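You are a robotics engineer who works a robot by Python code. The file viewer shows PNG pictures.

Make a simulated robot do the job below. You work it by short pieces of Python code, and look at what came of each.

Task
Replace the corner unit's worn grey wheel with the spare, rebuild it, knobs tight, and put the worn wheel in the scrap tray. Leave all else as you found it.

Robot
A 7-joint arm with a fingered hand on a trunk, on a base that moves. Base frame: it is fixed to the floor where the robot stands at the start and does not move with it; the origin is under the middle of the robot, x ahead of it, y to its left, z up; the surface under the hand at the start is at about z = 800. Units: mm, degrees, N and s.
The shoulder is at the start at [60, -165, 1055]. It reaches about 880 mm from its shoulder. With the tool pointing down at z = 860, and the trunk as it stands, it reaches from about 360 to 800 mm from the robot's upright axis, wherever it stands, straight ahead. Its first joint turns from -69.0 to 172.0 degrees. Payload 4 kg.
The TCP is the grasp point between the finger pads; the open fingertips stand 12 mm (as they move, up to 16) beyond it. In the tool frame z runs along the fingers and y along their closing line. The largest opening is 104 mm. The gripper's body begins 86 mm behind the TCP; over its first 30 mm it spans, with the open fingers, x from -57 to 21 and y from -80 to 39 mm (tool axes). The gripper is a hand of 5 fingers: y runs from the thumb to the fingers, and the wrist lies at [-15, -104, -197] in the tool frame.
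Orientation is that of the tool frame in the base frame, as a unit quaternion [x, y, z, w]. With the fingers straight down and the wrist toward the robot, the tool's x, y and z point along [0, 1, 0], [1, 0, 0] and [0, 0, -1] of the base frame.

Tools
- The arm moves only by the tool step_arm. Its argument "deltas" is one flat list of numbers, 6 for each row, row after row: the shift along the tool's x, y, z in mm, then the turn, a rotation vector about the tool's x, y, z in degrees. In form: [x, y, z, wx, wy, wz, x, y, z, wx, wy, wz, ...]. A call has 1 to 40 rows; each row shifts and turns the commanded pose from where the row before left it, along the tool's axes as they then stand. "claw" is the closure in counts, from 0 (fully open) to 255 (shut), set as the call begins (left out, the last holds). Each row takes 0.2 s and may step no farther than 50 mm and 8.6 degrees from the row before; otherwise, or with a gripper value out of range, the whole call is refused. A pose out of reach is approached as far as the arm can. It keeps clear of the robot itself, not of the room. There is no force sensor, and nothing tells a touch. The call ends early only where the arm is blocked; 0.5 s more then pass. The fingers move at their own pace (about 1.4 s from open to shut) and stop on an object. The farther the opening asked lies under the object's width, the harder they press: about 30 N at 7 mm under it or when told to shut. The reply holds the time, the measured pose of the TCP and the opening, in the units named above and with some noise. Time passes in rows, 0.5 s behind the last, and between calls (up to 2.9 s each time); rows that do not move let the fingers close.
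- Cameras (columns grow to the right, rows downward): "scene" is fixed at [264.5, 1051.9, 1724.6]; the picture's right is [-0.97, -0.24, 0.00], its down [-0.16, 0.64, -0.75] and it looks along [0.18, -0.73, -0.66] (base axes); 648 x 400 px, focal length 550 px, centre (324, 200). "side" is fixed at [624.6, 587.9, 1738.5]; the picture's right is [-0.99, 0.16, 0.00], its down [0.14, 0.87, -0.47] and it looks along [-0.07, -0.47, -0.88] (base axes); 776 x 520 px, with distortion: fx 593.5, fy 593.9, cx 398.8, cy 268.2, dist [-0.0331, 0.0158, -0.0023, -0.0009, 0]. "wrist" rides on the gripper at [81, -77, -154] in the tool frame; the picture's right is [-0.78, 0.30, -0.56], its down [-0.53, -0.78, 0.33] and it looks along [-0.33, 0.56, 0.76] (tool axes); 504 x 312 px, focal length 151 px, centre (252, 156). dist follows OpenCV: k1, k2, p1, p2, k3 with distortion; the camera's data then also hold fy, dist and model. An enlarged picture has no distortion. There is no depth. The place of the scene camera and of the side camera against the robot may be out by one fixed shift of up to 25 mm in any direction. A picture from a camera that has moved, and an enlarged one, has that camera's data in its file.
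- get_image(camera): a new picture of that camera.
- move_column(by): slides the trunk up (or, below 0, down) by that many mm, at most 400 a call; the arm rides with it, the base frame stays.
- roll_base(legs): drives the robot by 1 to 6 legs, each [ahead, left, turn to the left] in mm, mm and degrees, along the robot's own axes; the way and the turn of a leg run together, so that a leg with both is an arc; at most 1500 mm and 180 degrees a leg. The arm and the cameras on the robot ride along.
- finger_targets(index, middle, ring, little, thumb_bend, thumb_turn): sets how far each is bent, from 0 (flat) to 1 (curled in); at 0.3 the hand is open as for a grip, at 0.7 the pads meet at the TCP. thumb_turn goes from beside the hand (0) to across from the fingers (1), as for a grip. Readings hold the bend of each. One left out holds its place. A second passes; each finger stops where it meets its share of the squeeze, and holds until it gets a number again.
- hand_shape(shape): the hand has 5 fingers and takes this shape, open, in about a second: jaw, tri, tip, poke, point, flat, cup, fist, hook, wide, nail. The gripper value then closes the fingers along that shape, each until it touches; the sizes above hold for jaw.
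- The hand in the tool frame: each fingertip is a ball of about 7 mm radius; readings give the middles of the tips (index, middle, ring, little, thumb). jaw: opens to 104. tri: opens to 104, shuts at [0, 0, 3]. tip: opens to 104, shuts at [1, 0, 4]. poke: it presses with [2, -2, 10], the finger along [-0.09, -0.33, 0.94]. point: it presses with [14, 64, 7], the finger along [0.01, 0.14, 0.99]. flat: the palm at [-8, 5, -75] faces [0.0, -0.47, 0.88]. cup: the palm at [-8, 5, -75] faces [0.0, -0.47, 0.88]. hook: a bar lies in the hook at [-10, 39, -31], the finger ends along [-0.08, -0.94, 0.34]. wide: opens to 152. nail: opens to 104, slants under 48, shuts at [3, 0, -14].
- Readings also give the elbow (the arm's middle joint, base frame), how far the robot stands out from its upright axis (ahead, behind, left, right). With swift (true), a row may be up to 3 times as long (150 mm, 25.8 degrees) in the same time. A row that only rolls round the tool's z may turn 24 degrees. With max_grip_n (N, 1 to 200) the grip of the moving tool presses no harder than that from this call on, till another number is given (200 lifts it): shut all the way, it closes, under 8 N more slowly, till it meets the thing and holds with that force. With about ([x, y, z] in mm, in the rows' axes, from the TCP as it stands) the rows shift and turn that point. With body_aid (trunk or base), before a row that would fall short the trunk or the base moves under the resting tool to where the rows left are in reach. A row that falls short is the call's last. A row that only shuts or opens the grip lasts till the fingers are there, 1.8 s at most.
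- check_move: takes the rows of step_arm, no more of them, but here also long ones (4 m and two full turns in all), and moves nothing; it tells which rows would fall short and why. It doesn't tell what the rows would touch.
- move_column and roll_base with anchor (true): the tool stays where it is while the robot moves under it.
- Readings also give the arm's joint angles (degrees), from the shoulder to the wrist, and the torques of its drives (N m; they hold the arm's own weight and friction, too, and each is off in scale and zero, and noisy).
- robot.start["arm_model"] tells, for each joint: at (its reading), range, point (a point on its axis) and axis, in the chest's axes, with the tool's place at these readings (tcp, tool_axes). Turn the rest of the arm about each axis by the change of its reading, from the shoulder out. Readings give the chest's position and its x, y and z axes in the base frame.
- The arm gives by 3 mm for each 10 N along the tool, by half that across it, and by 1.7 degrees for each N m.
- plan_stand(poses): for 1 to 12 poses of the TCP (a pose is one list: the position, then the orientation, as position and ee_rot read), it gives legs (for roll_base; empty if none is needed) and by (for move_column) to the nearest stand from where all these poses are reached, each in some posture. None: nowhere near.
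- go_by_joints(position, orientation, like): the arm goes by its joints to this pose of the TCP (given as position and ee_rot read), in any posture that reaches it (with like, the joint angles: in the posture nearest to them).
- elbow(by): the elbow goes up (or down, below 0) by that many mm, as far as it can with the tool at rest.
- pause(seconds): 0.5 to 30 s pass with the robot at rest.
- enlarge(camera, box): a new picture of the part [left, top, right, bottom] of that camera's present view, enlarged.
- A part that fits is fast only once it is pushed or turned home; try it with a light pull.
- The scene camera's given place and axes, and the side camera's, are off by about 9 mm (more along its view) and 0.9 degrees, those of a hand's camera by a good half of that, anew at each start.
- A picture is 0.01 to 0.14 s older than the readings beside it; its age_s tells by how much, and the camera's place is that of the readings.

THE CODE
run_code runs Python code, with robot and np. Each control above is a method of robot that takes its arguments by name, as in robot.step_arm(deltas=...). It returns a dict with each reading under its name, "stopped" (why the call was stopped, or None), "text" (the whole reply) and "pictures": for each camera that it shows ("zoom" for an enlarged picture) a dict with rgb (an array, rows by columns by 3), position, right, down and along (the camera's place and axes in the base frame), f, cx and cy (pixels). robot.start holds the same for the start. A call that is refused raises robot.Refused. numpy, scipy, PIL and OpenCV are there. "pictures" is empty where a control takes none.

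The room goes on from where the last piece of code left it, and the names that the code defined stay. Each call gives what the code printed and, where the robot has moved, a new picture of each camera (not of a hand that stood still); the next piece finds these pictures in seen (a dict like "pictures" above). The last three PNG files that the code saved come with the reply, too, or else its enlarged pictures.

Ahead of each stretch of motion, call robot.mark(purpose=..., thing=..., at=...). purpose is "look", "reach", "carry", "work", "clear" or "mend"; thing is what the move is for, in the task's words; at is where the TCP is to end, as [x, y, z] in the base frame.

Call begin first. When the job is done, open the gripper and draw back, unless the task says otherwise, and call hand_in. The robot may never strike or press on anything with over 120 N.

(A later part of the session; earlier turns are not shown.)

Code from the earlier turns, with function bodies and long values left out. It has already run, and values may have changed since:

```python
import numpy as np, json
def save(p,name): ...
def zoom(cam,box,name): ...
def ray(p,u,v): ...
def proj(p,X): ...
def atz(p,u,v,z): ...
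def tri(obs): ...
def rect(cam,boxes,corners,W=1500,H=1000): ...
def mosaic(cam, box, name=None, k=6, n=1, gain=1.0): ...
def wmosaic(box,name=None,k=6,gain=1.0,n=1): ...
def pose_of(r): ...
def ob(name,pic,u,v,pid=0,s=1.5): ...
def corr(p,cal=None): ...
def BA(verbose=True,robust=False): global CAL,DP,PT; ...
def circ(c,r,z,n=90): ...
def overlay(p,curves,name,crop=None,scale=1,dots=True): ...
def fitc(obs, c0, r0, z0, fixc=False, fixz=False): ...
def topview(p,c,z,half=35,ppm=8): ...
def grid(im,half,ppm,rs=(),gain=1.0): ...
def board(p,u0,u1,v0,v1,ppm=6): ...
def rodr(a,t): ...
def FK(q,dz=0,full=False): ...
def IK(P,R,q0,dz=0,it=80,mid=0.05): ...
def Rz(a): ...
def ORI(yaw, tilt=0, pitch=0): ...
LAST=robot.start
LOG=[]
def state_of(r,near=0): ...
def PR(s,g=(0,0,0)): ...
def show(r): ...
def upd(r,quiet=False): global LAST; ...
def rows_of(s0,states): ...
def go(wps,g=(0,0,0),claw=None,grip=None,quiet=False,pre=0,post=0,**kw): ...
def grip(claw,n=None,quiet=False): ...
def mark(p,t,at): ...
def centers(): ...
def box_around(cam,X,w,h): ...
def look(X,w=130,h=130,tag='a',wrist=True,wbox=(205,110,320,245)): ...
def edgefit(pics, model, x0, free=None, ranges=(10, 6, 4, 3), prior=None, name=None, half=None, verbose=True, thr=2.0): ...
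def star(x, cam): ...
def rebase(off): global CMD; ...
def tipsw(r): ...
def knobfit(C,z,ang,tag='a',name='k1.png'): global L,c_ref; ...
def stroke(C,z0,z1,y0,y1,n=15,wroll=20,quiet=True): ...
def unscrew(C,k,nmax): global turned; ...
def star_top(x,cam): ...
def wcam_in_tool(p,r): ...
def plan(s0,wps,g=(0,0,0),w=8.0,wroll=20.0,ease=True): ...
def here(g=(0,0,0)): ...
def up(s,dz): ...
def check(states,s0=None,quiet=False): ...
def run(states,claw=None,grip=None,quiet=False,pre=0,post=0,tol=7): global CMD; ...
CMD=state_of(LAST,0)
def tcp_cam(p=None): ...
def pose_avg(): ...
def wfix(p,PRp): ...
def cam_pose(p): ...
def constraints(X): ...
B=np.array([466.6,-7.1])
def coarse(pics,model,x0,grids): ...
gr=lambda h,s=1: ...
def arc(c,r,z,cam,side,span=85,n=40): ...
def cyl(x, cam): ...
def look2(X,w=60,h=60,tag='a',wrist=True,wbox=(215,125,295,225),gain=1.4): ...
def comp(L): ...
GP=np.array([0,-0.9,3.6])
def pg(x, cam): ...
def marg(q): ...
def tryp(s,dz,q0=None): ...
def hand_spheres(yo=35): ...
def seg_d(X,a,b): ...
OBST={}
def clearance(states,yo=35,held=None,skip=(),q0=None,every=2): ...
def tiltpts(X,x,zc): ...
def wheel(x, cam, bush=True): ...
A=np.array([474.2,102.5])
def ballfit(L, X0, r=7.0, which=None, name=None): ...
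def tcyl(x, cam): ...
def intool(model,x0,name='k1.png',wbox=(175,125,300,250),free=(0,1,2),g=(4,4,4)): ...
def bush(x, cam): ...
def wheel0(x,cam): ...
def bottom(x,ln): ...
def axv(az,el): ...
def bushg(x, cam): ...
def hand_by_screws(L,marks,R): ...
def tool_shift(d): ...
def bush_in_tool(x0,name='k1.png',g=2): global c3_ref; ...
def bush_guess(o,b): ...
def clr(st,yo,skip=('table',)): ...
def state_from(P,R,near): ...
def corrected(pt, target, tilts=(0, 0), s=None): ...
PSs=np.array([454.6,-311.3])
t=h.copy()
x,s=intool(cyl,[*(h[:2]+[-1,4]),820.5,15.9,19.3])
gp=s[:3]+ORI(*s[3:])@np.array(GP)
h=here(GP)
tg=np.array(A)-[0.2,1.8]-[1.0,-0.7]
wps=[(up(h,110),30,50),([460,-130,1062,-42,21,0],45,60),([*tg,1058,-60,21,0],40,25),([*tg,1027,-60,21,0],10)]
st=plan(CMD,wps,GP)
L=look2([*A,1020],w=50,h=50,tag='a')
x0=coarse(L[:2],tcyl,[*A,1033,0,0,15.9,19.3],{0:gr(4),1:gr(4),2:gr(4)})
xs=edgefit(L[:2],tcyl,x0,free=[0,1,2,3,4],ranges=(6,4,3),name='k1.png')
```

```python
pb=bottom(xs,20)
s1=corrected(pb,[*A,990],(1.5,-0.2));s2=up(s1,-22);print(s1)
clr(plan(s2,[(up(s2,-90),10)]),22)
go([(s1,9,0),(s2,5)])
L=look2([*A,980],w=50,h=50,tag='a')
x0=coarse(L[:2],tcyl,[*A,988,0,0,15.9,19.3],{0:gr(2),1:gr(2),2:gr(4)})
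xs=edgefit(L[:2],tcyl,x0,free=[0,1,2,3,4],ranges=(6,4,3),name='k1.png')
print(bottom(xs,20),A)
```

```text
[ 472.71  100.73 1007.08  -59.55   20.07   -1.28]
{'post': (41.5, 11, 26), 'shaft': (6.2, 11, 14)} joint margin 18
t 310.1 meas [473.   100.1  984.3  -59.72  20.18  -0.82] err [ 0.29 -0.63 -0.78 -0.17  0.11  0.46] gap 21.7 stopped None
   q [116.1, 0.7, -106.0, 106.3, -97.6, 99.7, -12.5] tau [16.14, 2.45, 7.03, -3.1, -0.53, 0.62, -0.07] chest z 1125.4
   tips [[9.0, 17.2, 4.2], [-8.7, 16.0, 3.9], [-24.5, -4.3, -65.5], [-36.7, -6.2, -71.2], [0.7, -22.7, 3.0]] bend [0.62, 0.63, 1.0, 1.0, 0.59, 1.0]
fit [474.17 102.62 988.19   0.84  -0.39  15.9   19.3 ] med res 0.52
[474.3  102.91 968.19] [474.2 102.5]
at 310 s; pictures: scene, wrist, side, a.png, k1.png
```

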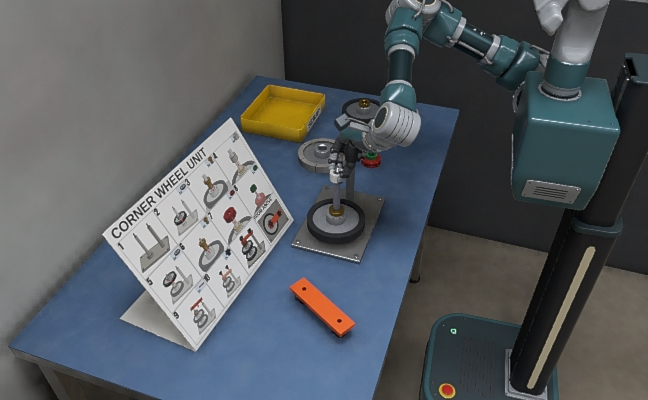

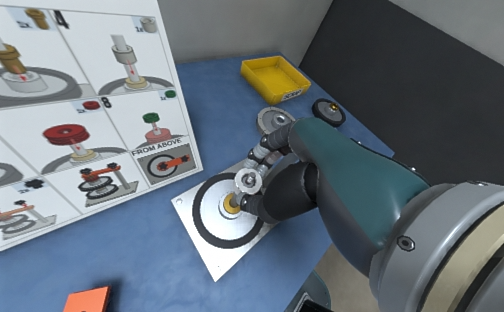

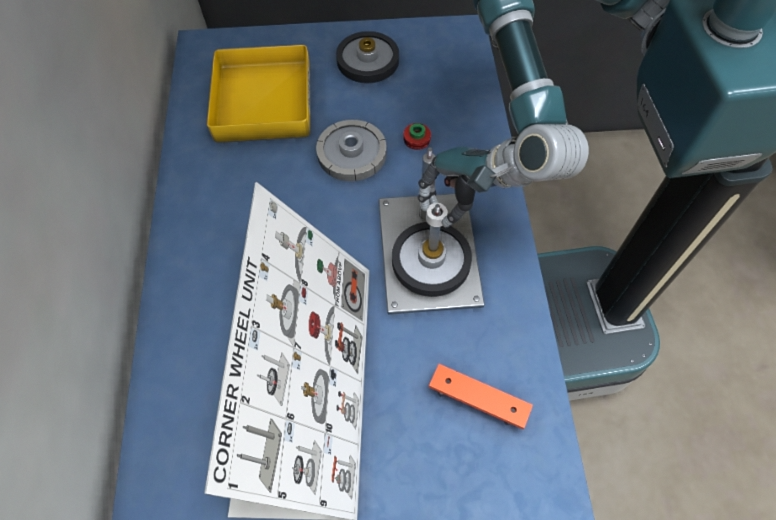

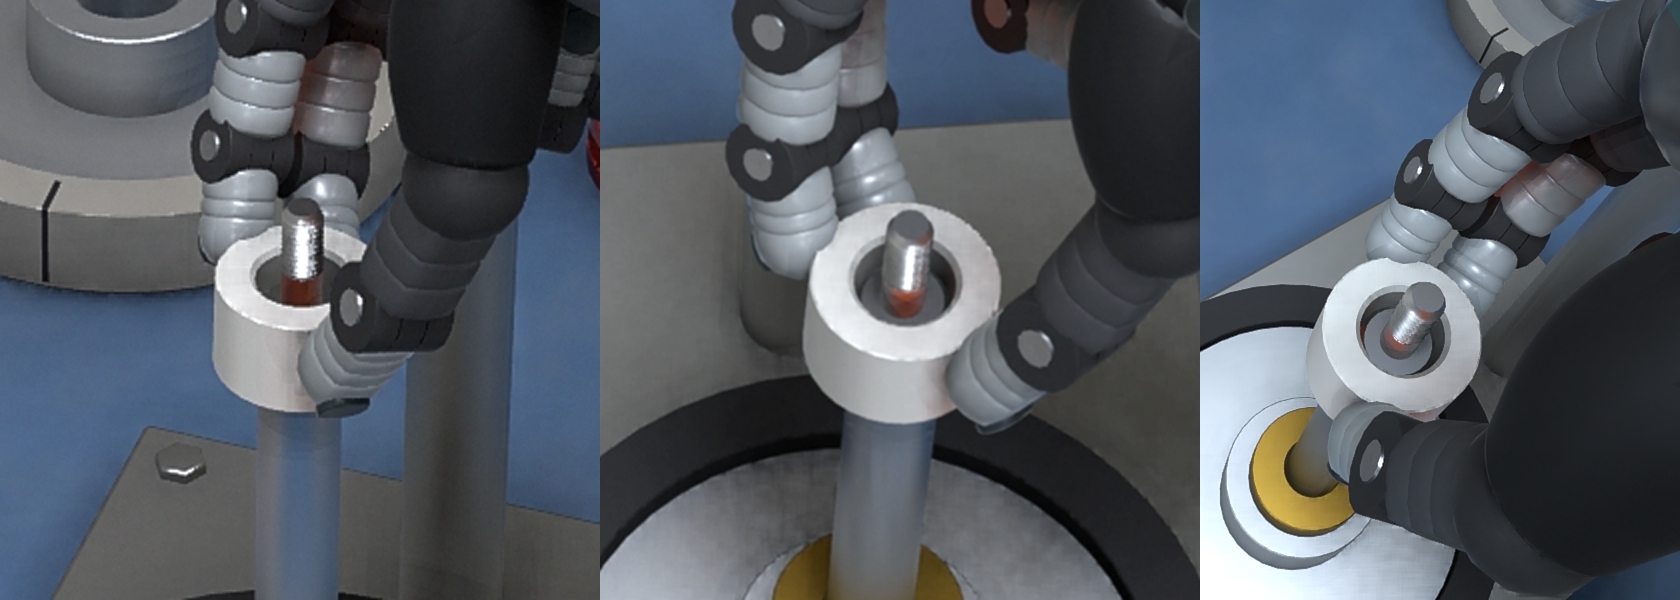

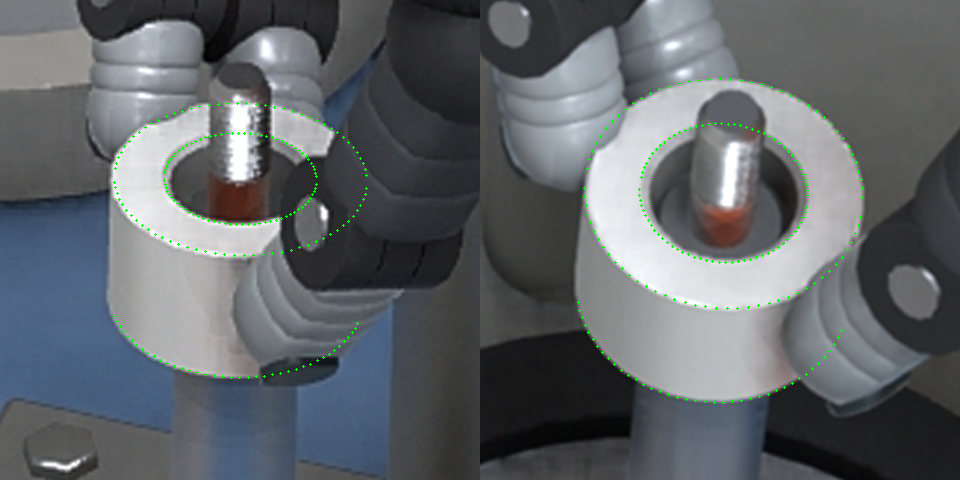

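```python
sF=up(CMD,-89.3);sF[:2]+=[-0.5,-0.8]
go([(up(sF,8),14,0),(sF,4)])
L=look2([*A,895],w=50,h=50,tag='a')
xs=edgefit(L[:2],cyl,[*A,899.5,15.9,19.3],free=[0,1,2],ranges=(6,4,3),name='k1.png')
PU=np.array([519.1,-437.7]);c_ref=PU
L=look2([*PU,830],w=90,h=70,tag='b',wrist=False)
xu=edgefit(L[:2],wheel,[*PU,842.1,0,0],free=[0,1,2],ranges=(6,4,3))
for e in LOG:
    p=e['position']
    if abs(p[0]-519)<15 and abs(p[1]+440)<15: print(e['clock'],p,e['finger_gap'],e['joint angles'],e['chest position'][2],e['fingertips'][:2],e['fingertips'][4])
```

```text
t 312.3 meas [472.7   99.7  894.8  -59.7   20.15  -0.93] err [ 0.49 -0.23 -0.98 -0.15  0.08  0.34] gap 21.3 stopped None
   q [104.4, -1.3, -111.1, 106.1, -108.1, 99.1, -6.7] tau [16.55, 0.78, 7.57, -1.34, -0.43, 0.78, -0.07] chest z 1125.5
   tips [[9.0, 17.2, 4.2], [-7.9, 15.8, 4.5], [-24.5, -4.3, -65.5], [-36.7, -6.2, -71.2], [0.7, -22.7, 3.0]] bend [0.62, 0.63, 1.0, 1.0, 0.59, 1.0]
fit [473.9  102.71 899.44  15.9   19.3 ] med res 0.46
fit [ 519.15 -438.02  841.92    0.      0.  ] med res 0.48
191.5 [518.6, -442.2, 835.7] 34.4 [106.9, 85.3, -125.7, 106.2, -132.7, 48.4, -88.1] 1125.1 [[9.2, 25.3, 3.6], [-10.1, 24.3, 3.9]] [0.2, -29.6, 3.0]
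192.2 [518.6, -442.4, 835.3] 37.0 [106.8, 85.3, -125.7, 106.1, -132.8, 48.3, -88.0] 1125.1 [[8.2, 24.8, 3.6], [-8.6, 24.4, 4.5]] [0.0, -29.9, 3.1]
193.9 [520.0, -441.5, 834.3] 62.8 [106.5, 85.0, -125.7, 105.9, -132.8, 48.1, -87.8] 1124.4 [[8.1, 38.2, 4.4], [-9.3, 38.8, 3.8]] [-0.1, -40.1, 2.3]
at 312 s; pictures: scene, wrist, side, a.png, k1.png, b.png
```

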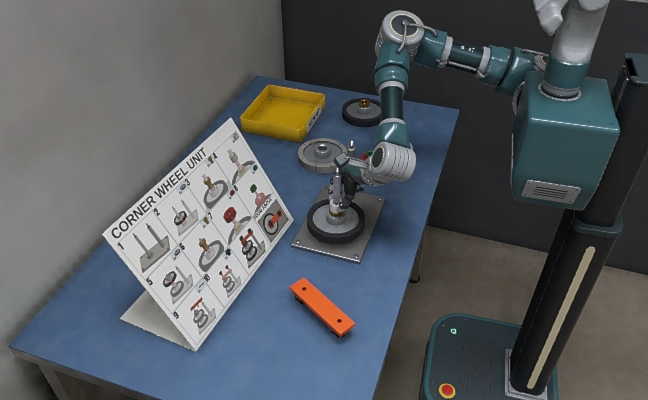

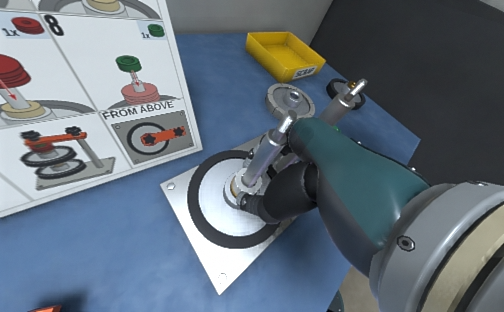

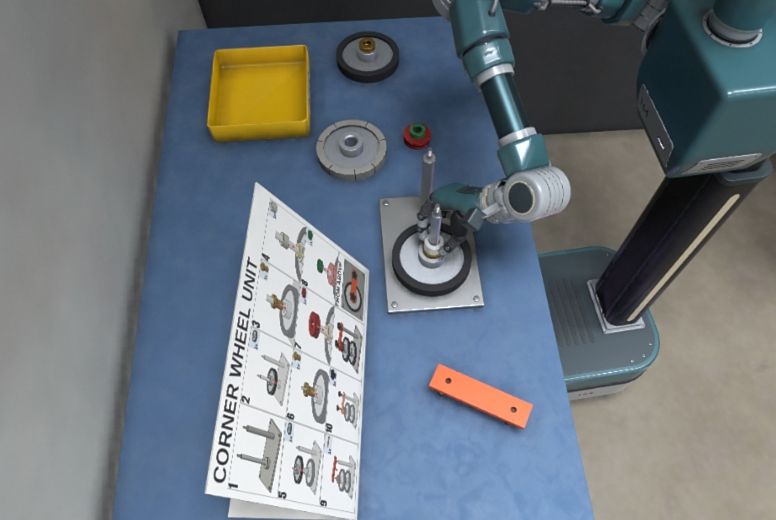

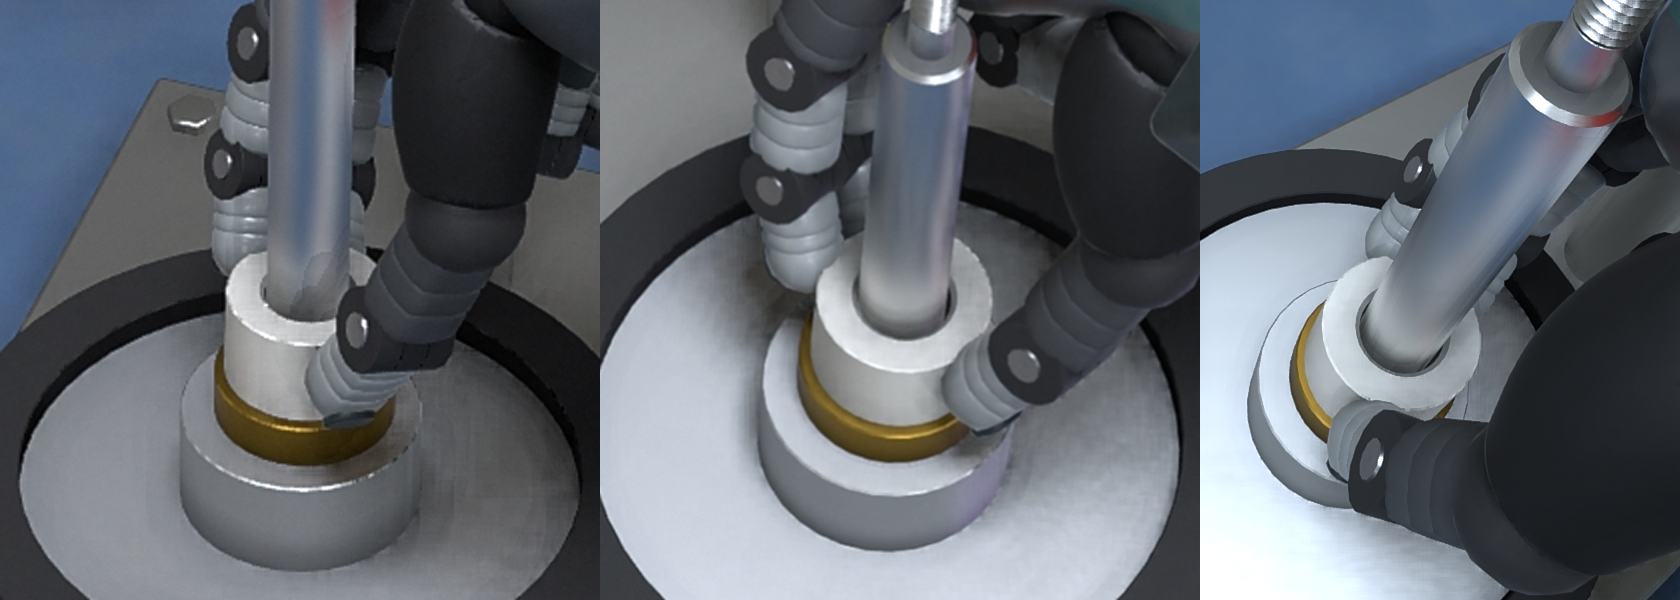

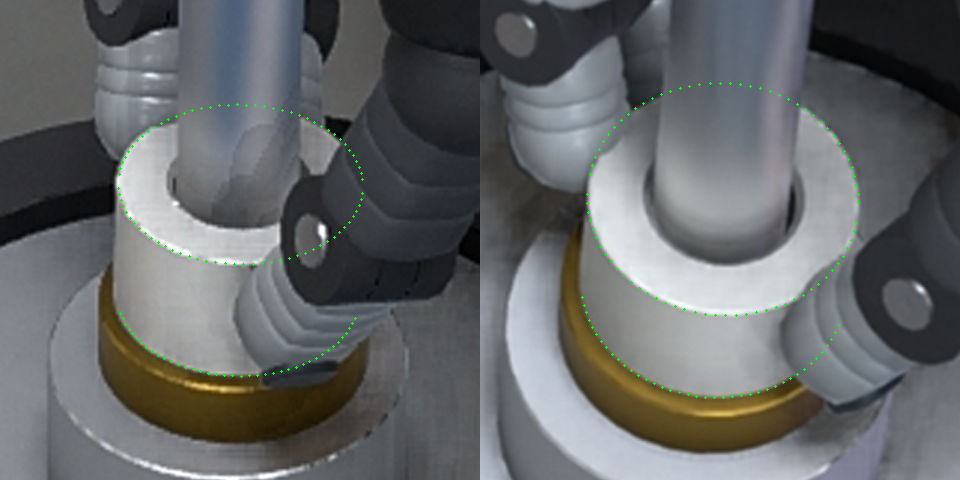

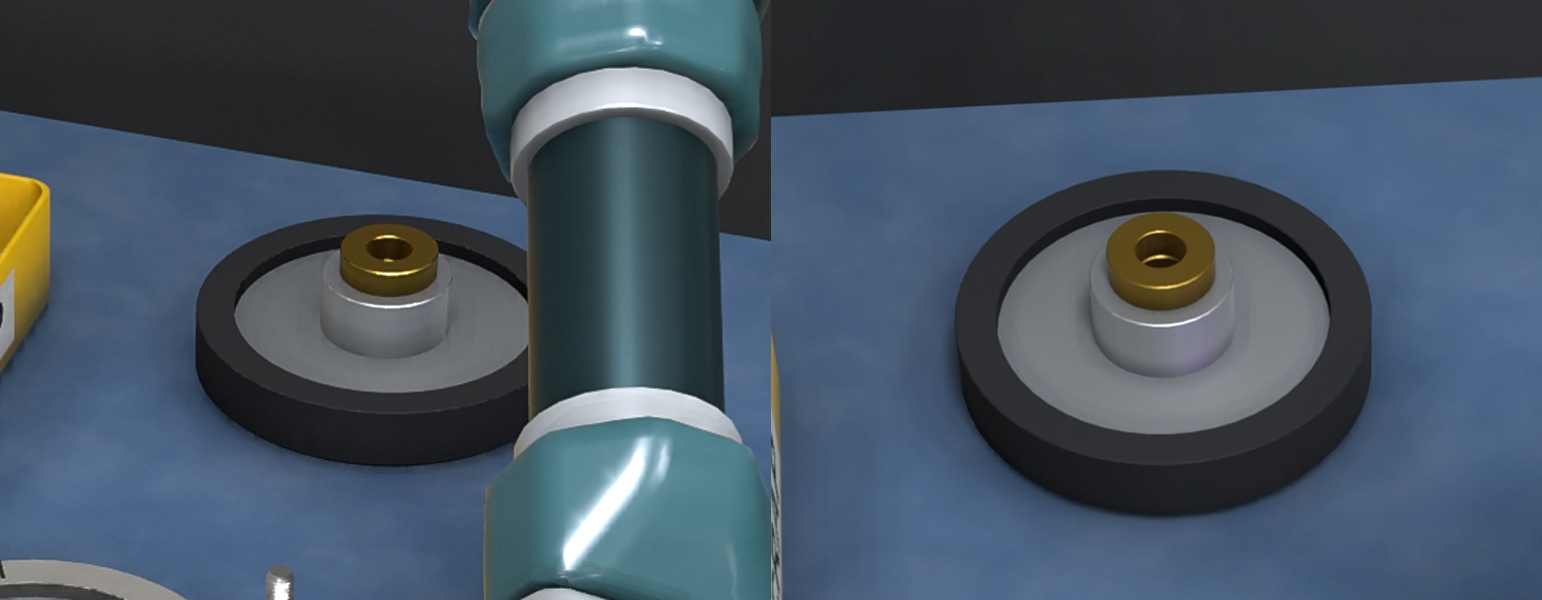

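```python
h=here(GP);print(h)
for tl in (12,14,16,18):
    s=np.array([*PR([*A,929,-60,tl,0],GP)[0],-60,tl,0]);print(tl,end=' ');clr([s],26)
PU=np.array([519.15,-438.0]);tg=PU+[0.3,-1.5]
wps=[([h[0],h[1],1040,-60,20,0],25,25),([470,-130,1050,-52,19,0],45,60),([*tg,950,-45,18,0],45,50),([*tg,872,-45,18,0],20)]
st=plan(CMD,wps,GP);print(len(st))
c=clr(st,40)
if check(st):
    mark('clear','white spacer',[h[0],h[1],1040])
    grip(95,quiet=True)
    mark('reach','upper wheel',[*tg,835])
    run(st)
    c_ref=PU
    x,s=intool(wheel,[*tg,841.9,0,0],wbox=(150,110,330,290));gp=s[:3]+ORI(*s[3:])@np.array(GP)
    print(x,s,'gp',gp,x[:3]-gp)
    L=look2([*PU,850],w=70,h=60,tag='a')
```

```text
[472.87 101.26 892.38 -59.55  20.07  -1.28]
12 {'post': (43.1, 0, 26), 'shaft': (4.9, 0, 8)} joint margin 20
14 {'post': (42.1, 0, 26), 'shaft': (6.6, 0, 8)} joint margin 20
16 {'post': (41.3, 0, 26), 'shaft': (8.4, 0, 8)} joint margin 20
18 {'post': (40.4, 0, 26), 'shaft': (10.1, 0, 14)} joint margin 21
24
{'post': (32.3, 1, 26), 'shaft': (11.6, 1, 8), 'upper': (35.8, 23, 24), 'upperhub': (17.0, 23, 24)} joint margin 13
check: every row is in reach
t 319.3 meas [ 520.4  -441.2   872.7   -45.17   18.04    0.28] err [ 1.1  -0.28 -2.72 -0.17  0.04  0.28] gap 67.3 stopped None
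   q [109.3, 88.0, -121.7, 107.7, -127.5, 51.3, -93.6] tau [9.31, -5.88, 9.49, -0.5, -0.37, -0.43, -0.11] chest z 1125.0
   tips [[9.4, 40.0, 3.8], [-7.7, 39.1, 4.3], [-25.3, -7.2, -55.3], [-35.5, -9.2, -62.0], [-0.8, -40.8, 3.8]] bend [0.45, 0.45, 0.95, 0.97, 0.44, 1.0]
[ 520.99 -439.95  841.54    0.      0.  ] [ 520.39 -440.7   873.22  -45.16   17.99    0.28] gp [ 520.53 -439.27  869.8 ] [  0.47  -0.68 -28.26]
at 319 s; pictures: scene, wrist, side, k1.png, a.png
```

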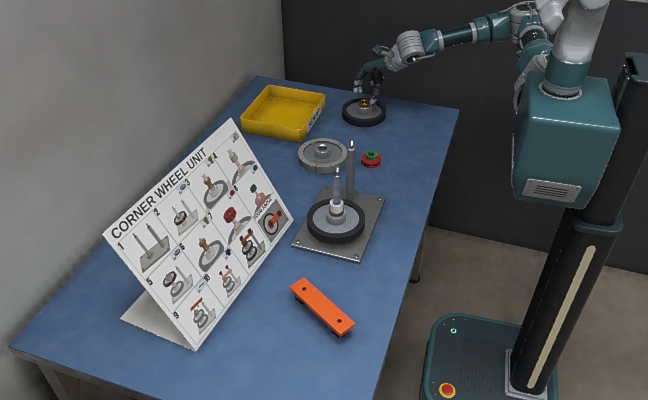

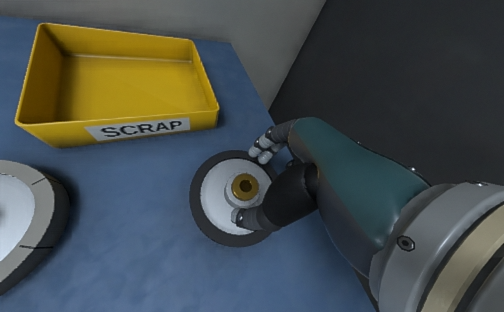

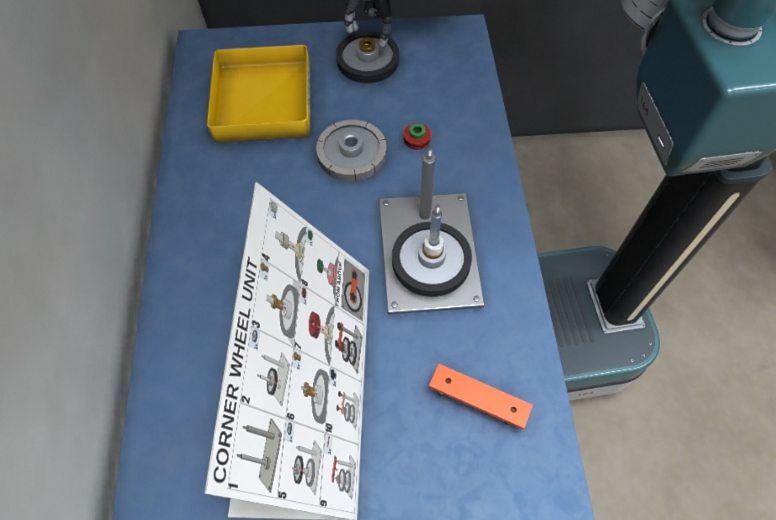

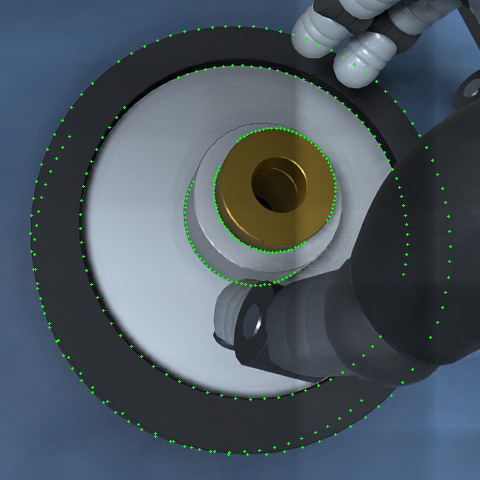

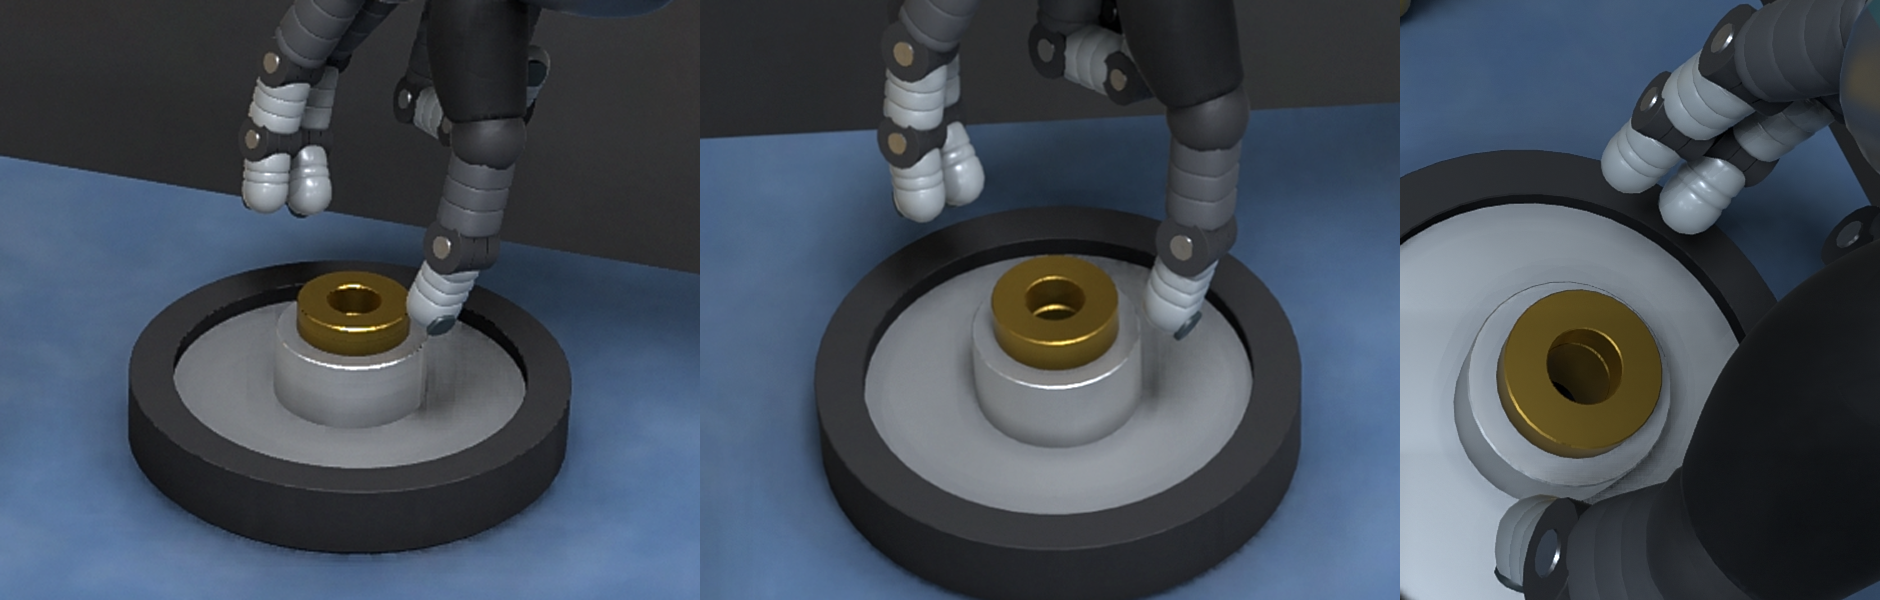

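```python
h=here(GP);t=h.copy();t[:3]+=[0.4,-0.5,-38.3]
go([(up(t,14),14,6),(t,7)],GP,quiet=True)
grip(255,25)
x,s=intool(wheel,[*(x[:2]),841.7,0,0],wbox=(150,110,330,290));gp=s[:3]+ORI(*s[3:])@np.array(GP)
print(x,gp,x[:3]-gp, tipsw(LAST))
L=look2([*PU,840],w=60,h=50,tag='a')
```

```text
t 323.3 meas [ 520.   -442.9   832.9   -45.15   17.99    0.17] err [ 0.3  -1.48 -4.22 -0.15 -0.01  0.17] gap 34.1 stopped None
   q [104.4, 86.1, -123.8, 105.7, -132.7, 45.8, -87.8] tau [9.8, -5.41, 9.57, 0.86, -0.4, -0.68, -0.01] chest z 1125.0
   tips [[10.5, 24.4, 4.0], [-9.1, 25.5, 4.2], [-24.8, -6.2, -63.1], [-35.7, -5.9, -68.9], [0.4, -29.1, 3.2]] bend [0.55, 0.57, 1.0, 1.0, 0.55, 1.0]
[ 520.7  -439.24  840.2     0.      0.  ] [ 519.85 -440.35  829.75] [ 0.85  1.11 10.45] [[ 545.17 -452.26  832.27]
 [ 532.77 -466.14  826.02]
 [ 500.42 -421.32  830.06]]
at 323 s; pictures: scene, wrist, side, k1.png, a.png
```

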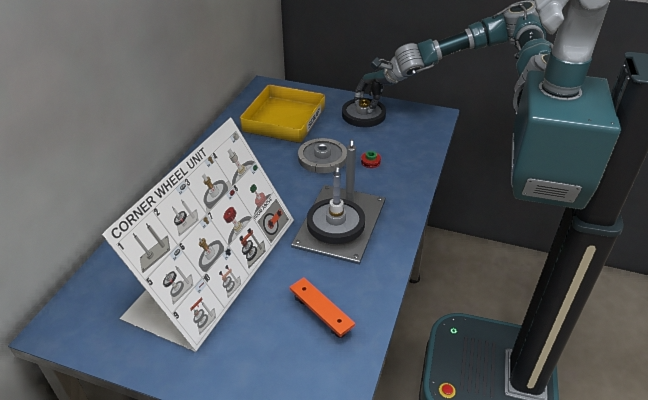

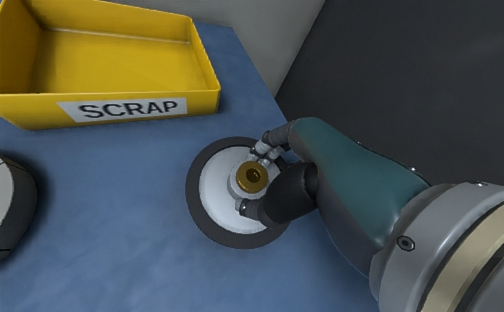

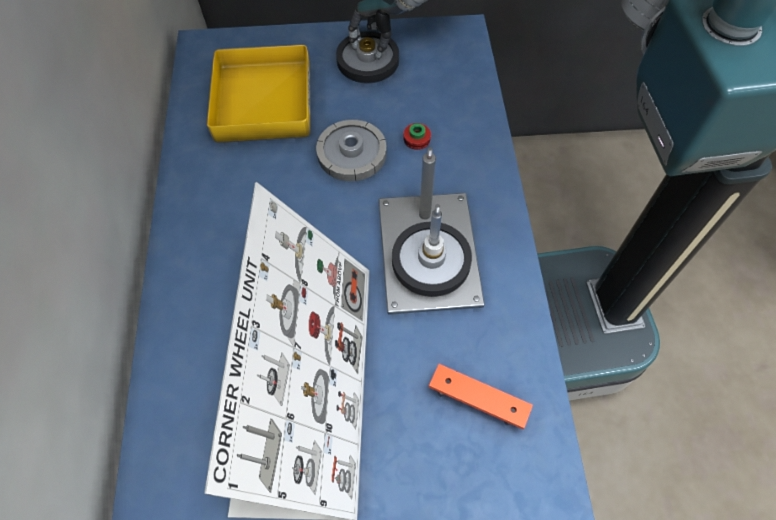

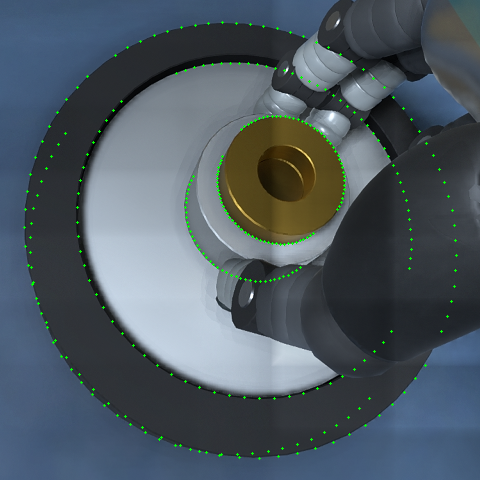

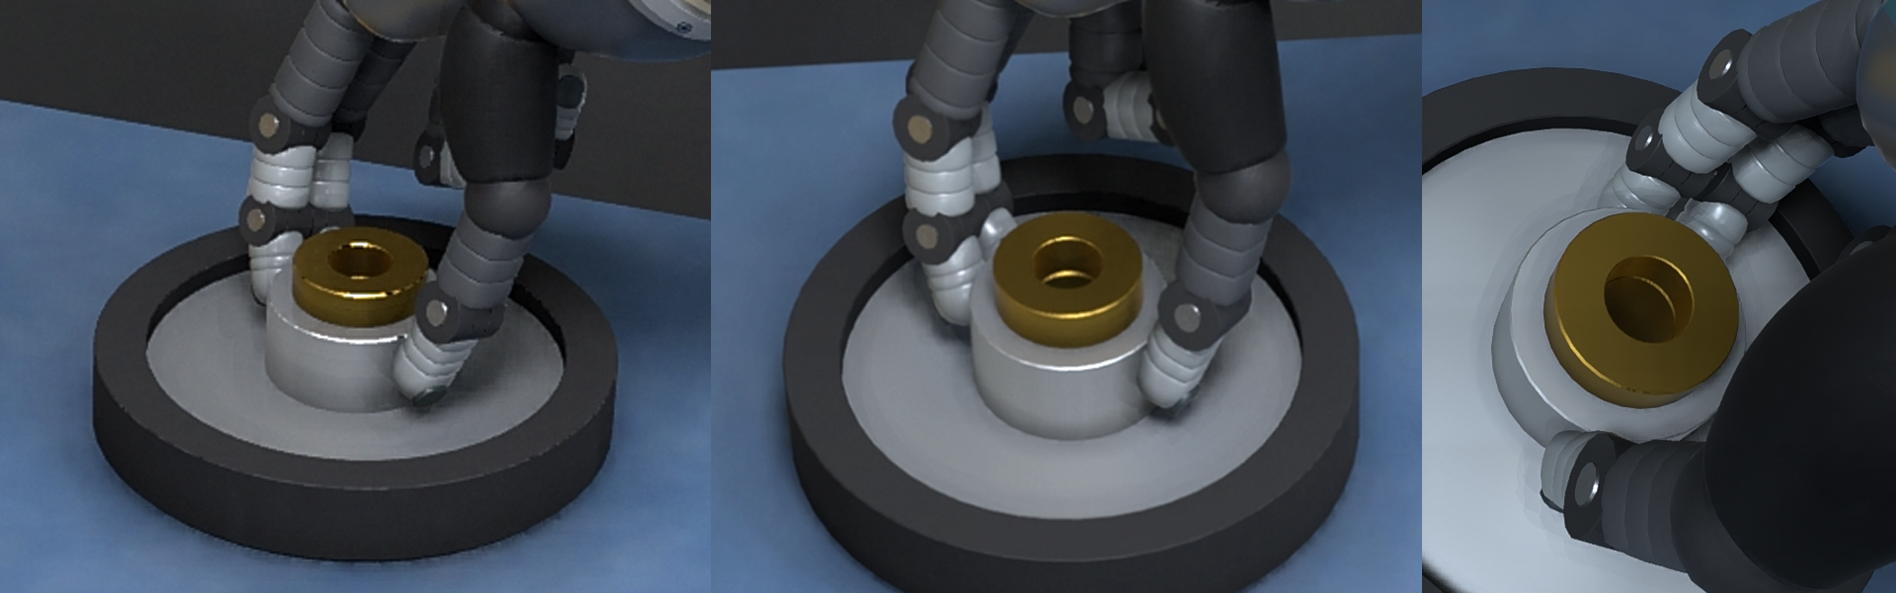

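```python
OBST.pop('upper',None);OBST.pop('upperhub',None)
h=here(GP);tg=np.array(A)-[0.8,0.3]
wps=[(up(h,130),25,60),([490,-200,1070,-52,18,0],35,70),([*tg,1066,-60,17,0],32,16),([*tg,1044,-60,17,0],10)]
st=plan(CMD,wps,GP);print(len(st));c=clr(st,28)
G=np.array([s[:3]+ORI(*s[3:])@np.array(GP) for s in st])
print([ (round(np.hypot(*(g[:2]-B))),round(g[2]-30-1004.5)) for g in G if np.hypot(*(g[:2]-B))<130])
mark('carry','upper wheel',[474.2,102.5,932])
run(st)
c_ref=np.array(A)
L=look2([*A,1030],w=110,h=110,tag='a',wrist=False)
x0=coarse(L[:2],wheel,[*A,1053,0,0],{0:gr(4),1:gr(4),2:gr(4)})
xw=edgefit(L[:2],wheel,x0,name='k1.png')
print(bottom(xw,27.5),A)
```

```text
26
{'shaft': (39.1, 25, 24)} joint margin 14
[(121, 35), (90, 34), (59, 34), (30, 33), (13, 33), (37, 32), (67, 32), (97, 31), (109, 19), (110, 12), (110, 10)]
t 329.4 meas [ 473.7   100.2  1047.8   -60.31   17.13    0.46] err [ 0.76 -0.69  0.36 -0.31  0.13  0.46] gap 33.0 stopped None
   q [123.8, 2.0, -102.7, 101.8, -88.1, 100.7, -21.3] tau [18.92, 4.86, 8.26, -4.34, -1.27, 1.0, 0.07] chest z 1125.8
   tips [[9.6, 25.5, 3.9], [-8.9, 23.6, 3.9], [-26.6, -3.6, -65.6], [-36.5, -6.0, -70.0], [0.4, -29.1, 3.2]] bend [0.56, 0.57, 1.0, 1.0, 0.55, 1.0]
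fit [ 474.46  103.17 1053.76    0.33   -0.34] med res 0.49
[ 474.62  103.33 1026.26] [474.2 102.5]
at 329 s; pictures: scene, wrist, side, a.png, k1.png
```

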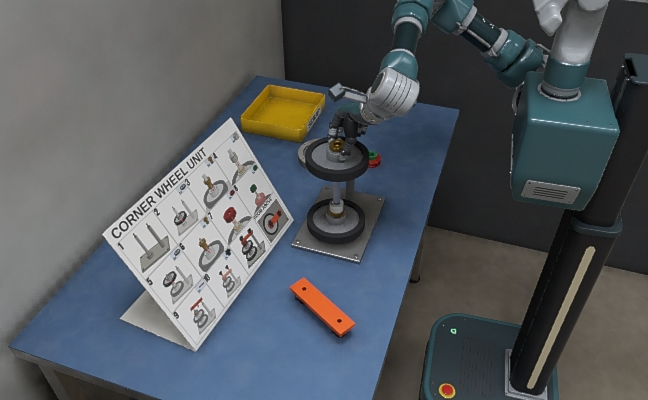

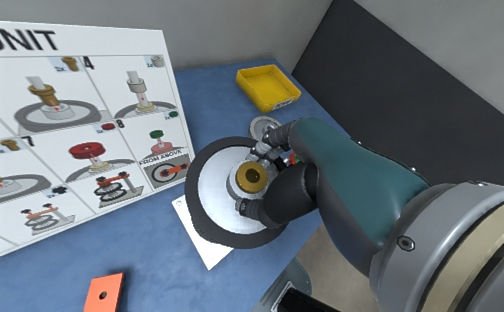

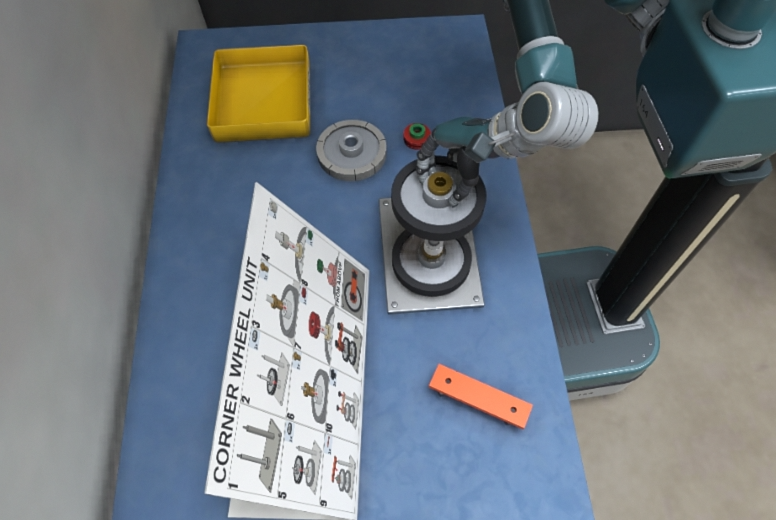

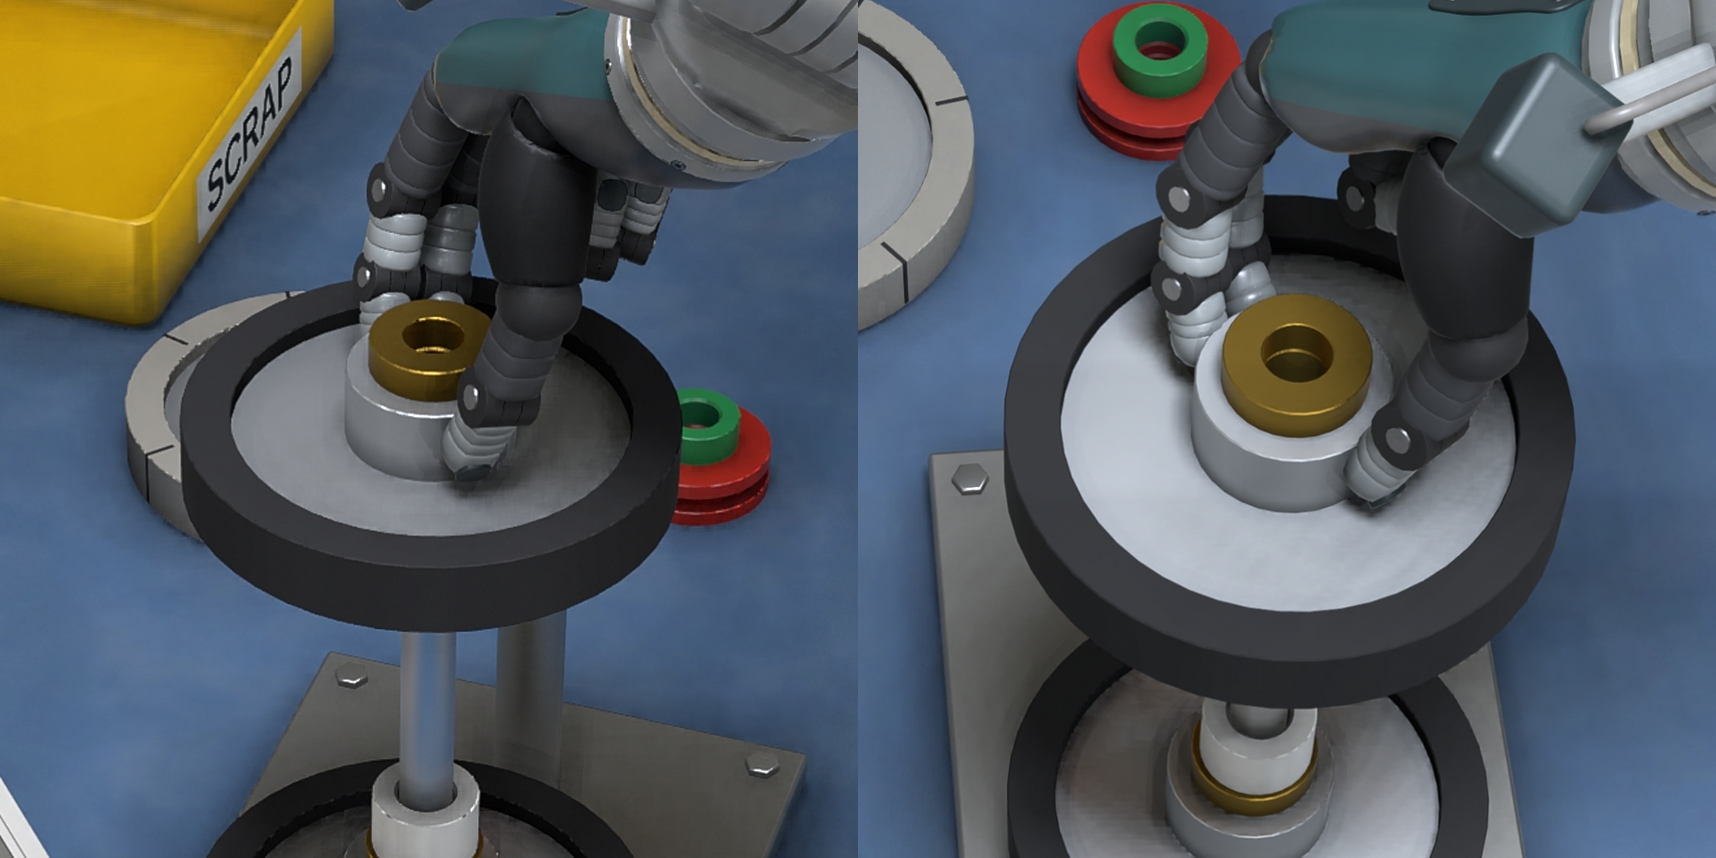

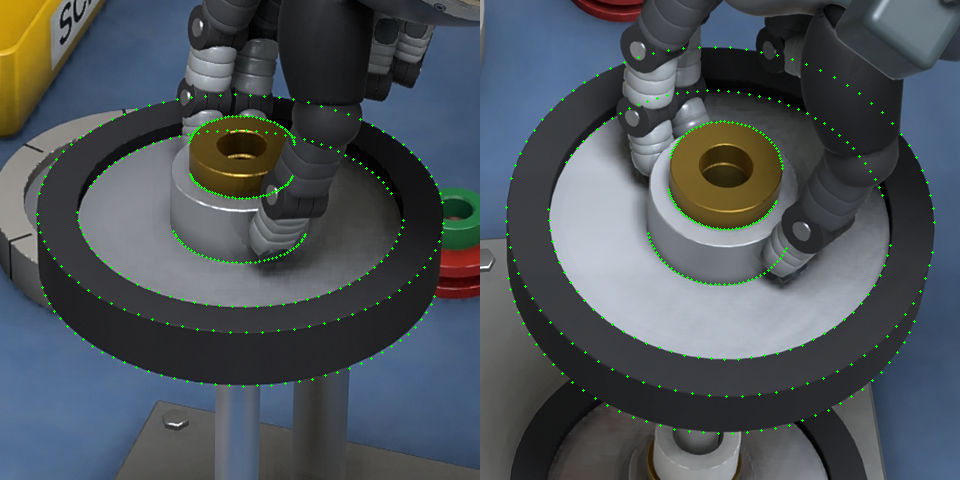

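```python
s1=corrected(bottom(xw,27.5),[*A,989],(0.2,-0.2))
go([(s1,10)],quiet=True)
L=look2([*A,990],w=110,h=110,tag='a',wrist=False)
x0=coarse(L[:2],wheel,[*A,1016,0,0],{0:gr(2),1:gr(2),2:gr(3)})
xw=edgefit(L[:2],wheel,x0)
pb=bottom(xw,27.5);print(pb)
if np.hypot(*(pb[:2]-A))<1.2 and pb[2]>984:
    s2=corrected(pb,[*A,965],(0,0))
    go([(up(s2,pb[2]-965-2),5,0),(s2,6)])
    L=look2([*A,965],w=110,h=110,tag='a',wrist=False)
    x0=coarse(L[:2],wheel0,[*A,992.5,0,0],{0:gr(2),1:gr(2),2:gr(3)})
    xw=edgefit(L[:2],wheel,x0,name='k1.png')
```

```text
fit [ 474.56  102.67 1015.66   -0.2    -0.4 ] med res 0.5
[474.76 102.57 988.16]
t 332.7 meas [475.1  101.2  985.6  -60.14  16.79   0.04] err [ 3.07  1.13 -1.44 -0.16  0.06  0.12] gap 33.0 stopped None
   q [118.5, -0.1, -107.4, 103.8, -92.8, 97.6, -16.0] tau [19.49, 3.64, 8.65, -3.88, -1.17, 1.14, 0.01] chest z 1125.8
   tips [[9.6, 25.5, 3.9], [-8.9, 23.6, 3.9], [-26.6, -3.6, -65.6], [-36.5, -6.0, -70.0], [0.4, -29.1, 3.2]] bend [0.56, 0.57, 1.0, 1.0, 0.55, 1.0]
fit [474.95 103.04 992.49  -0.34  -0.5 ] med res 0.52
at 333 s; pictures: scene, wrist, side, a.png, k1.png
```

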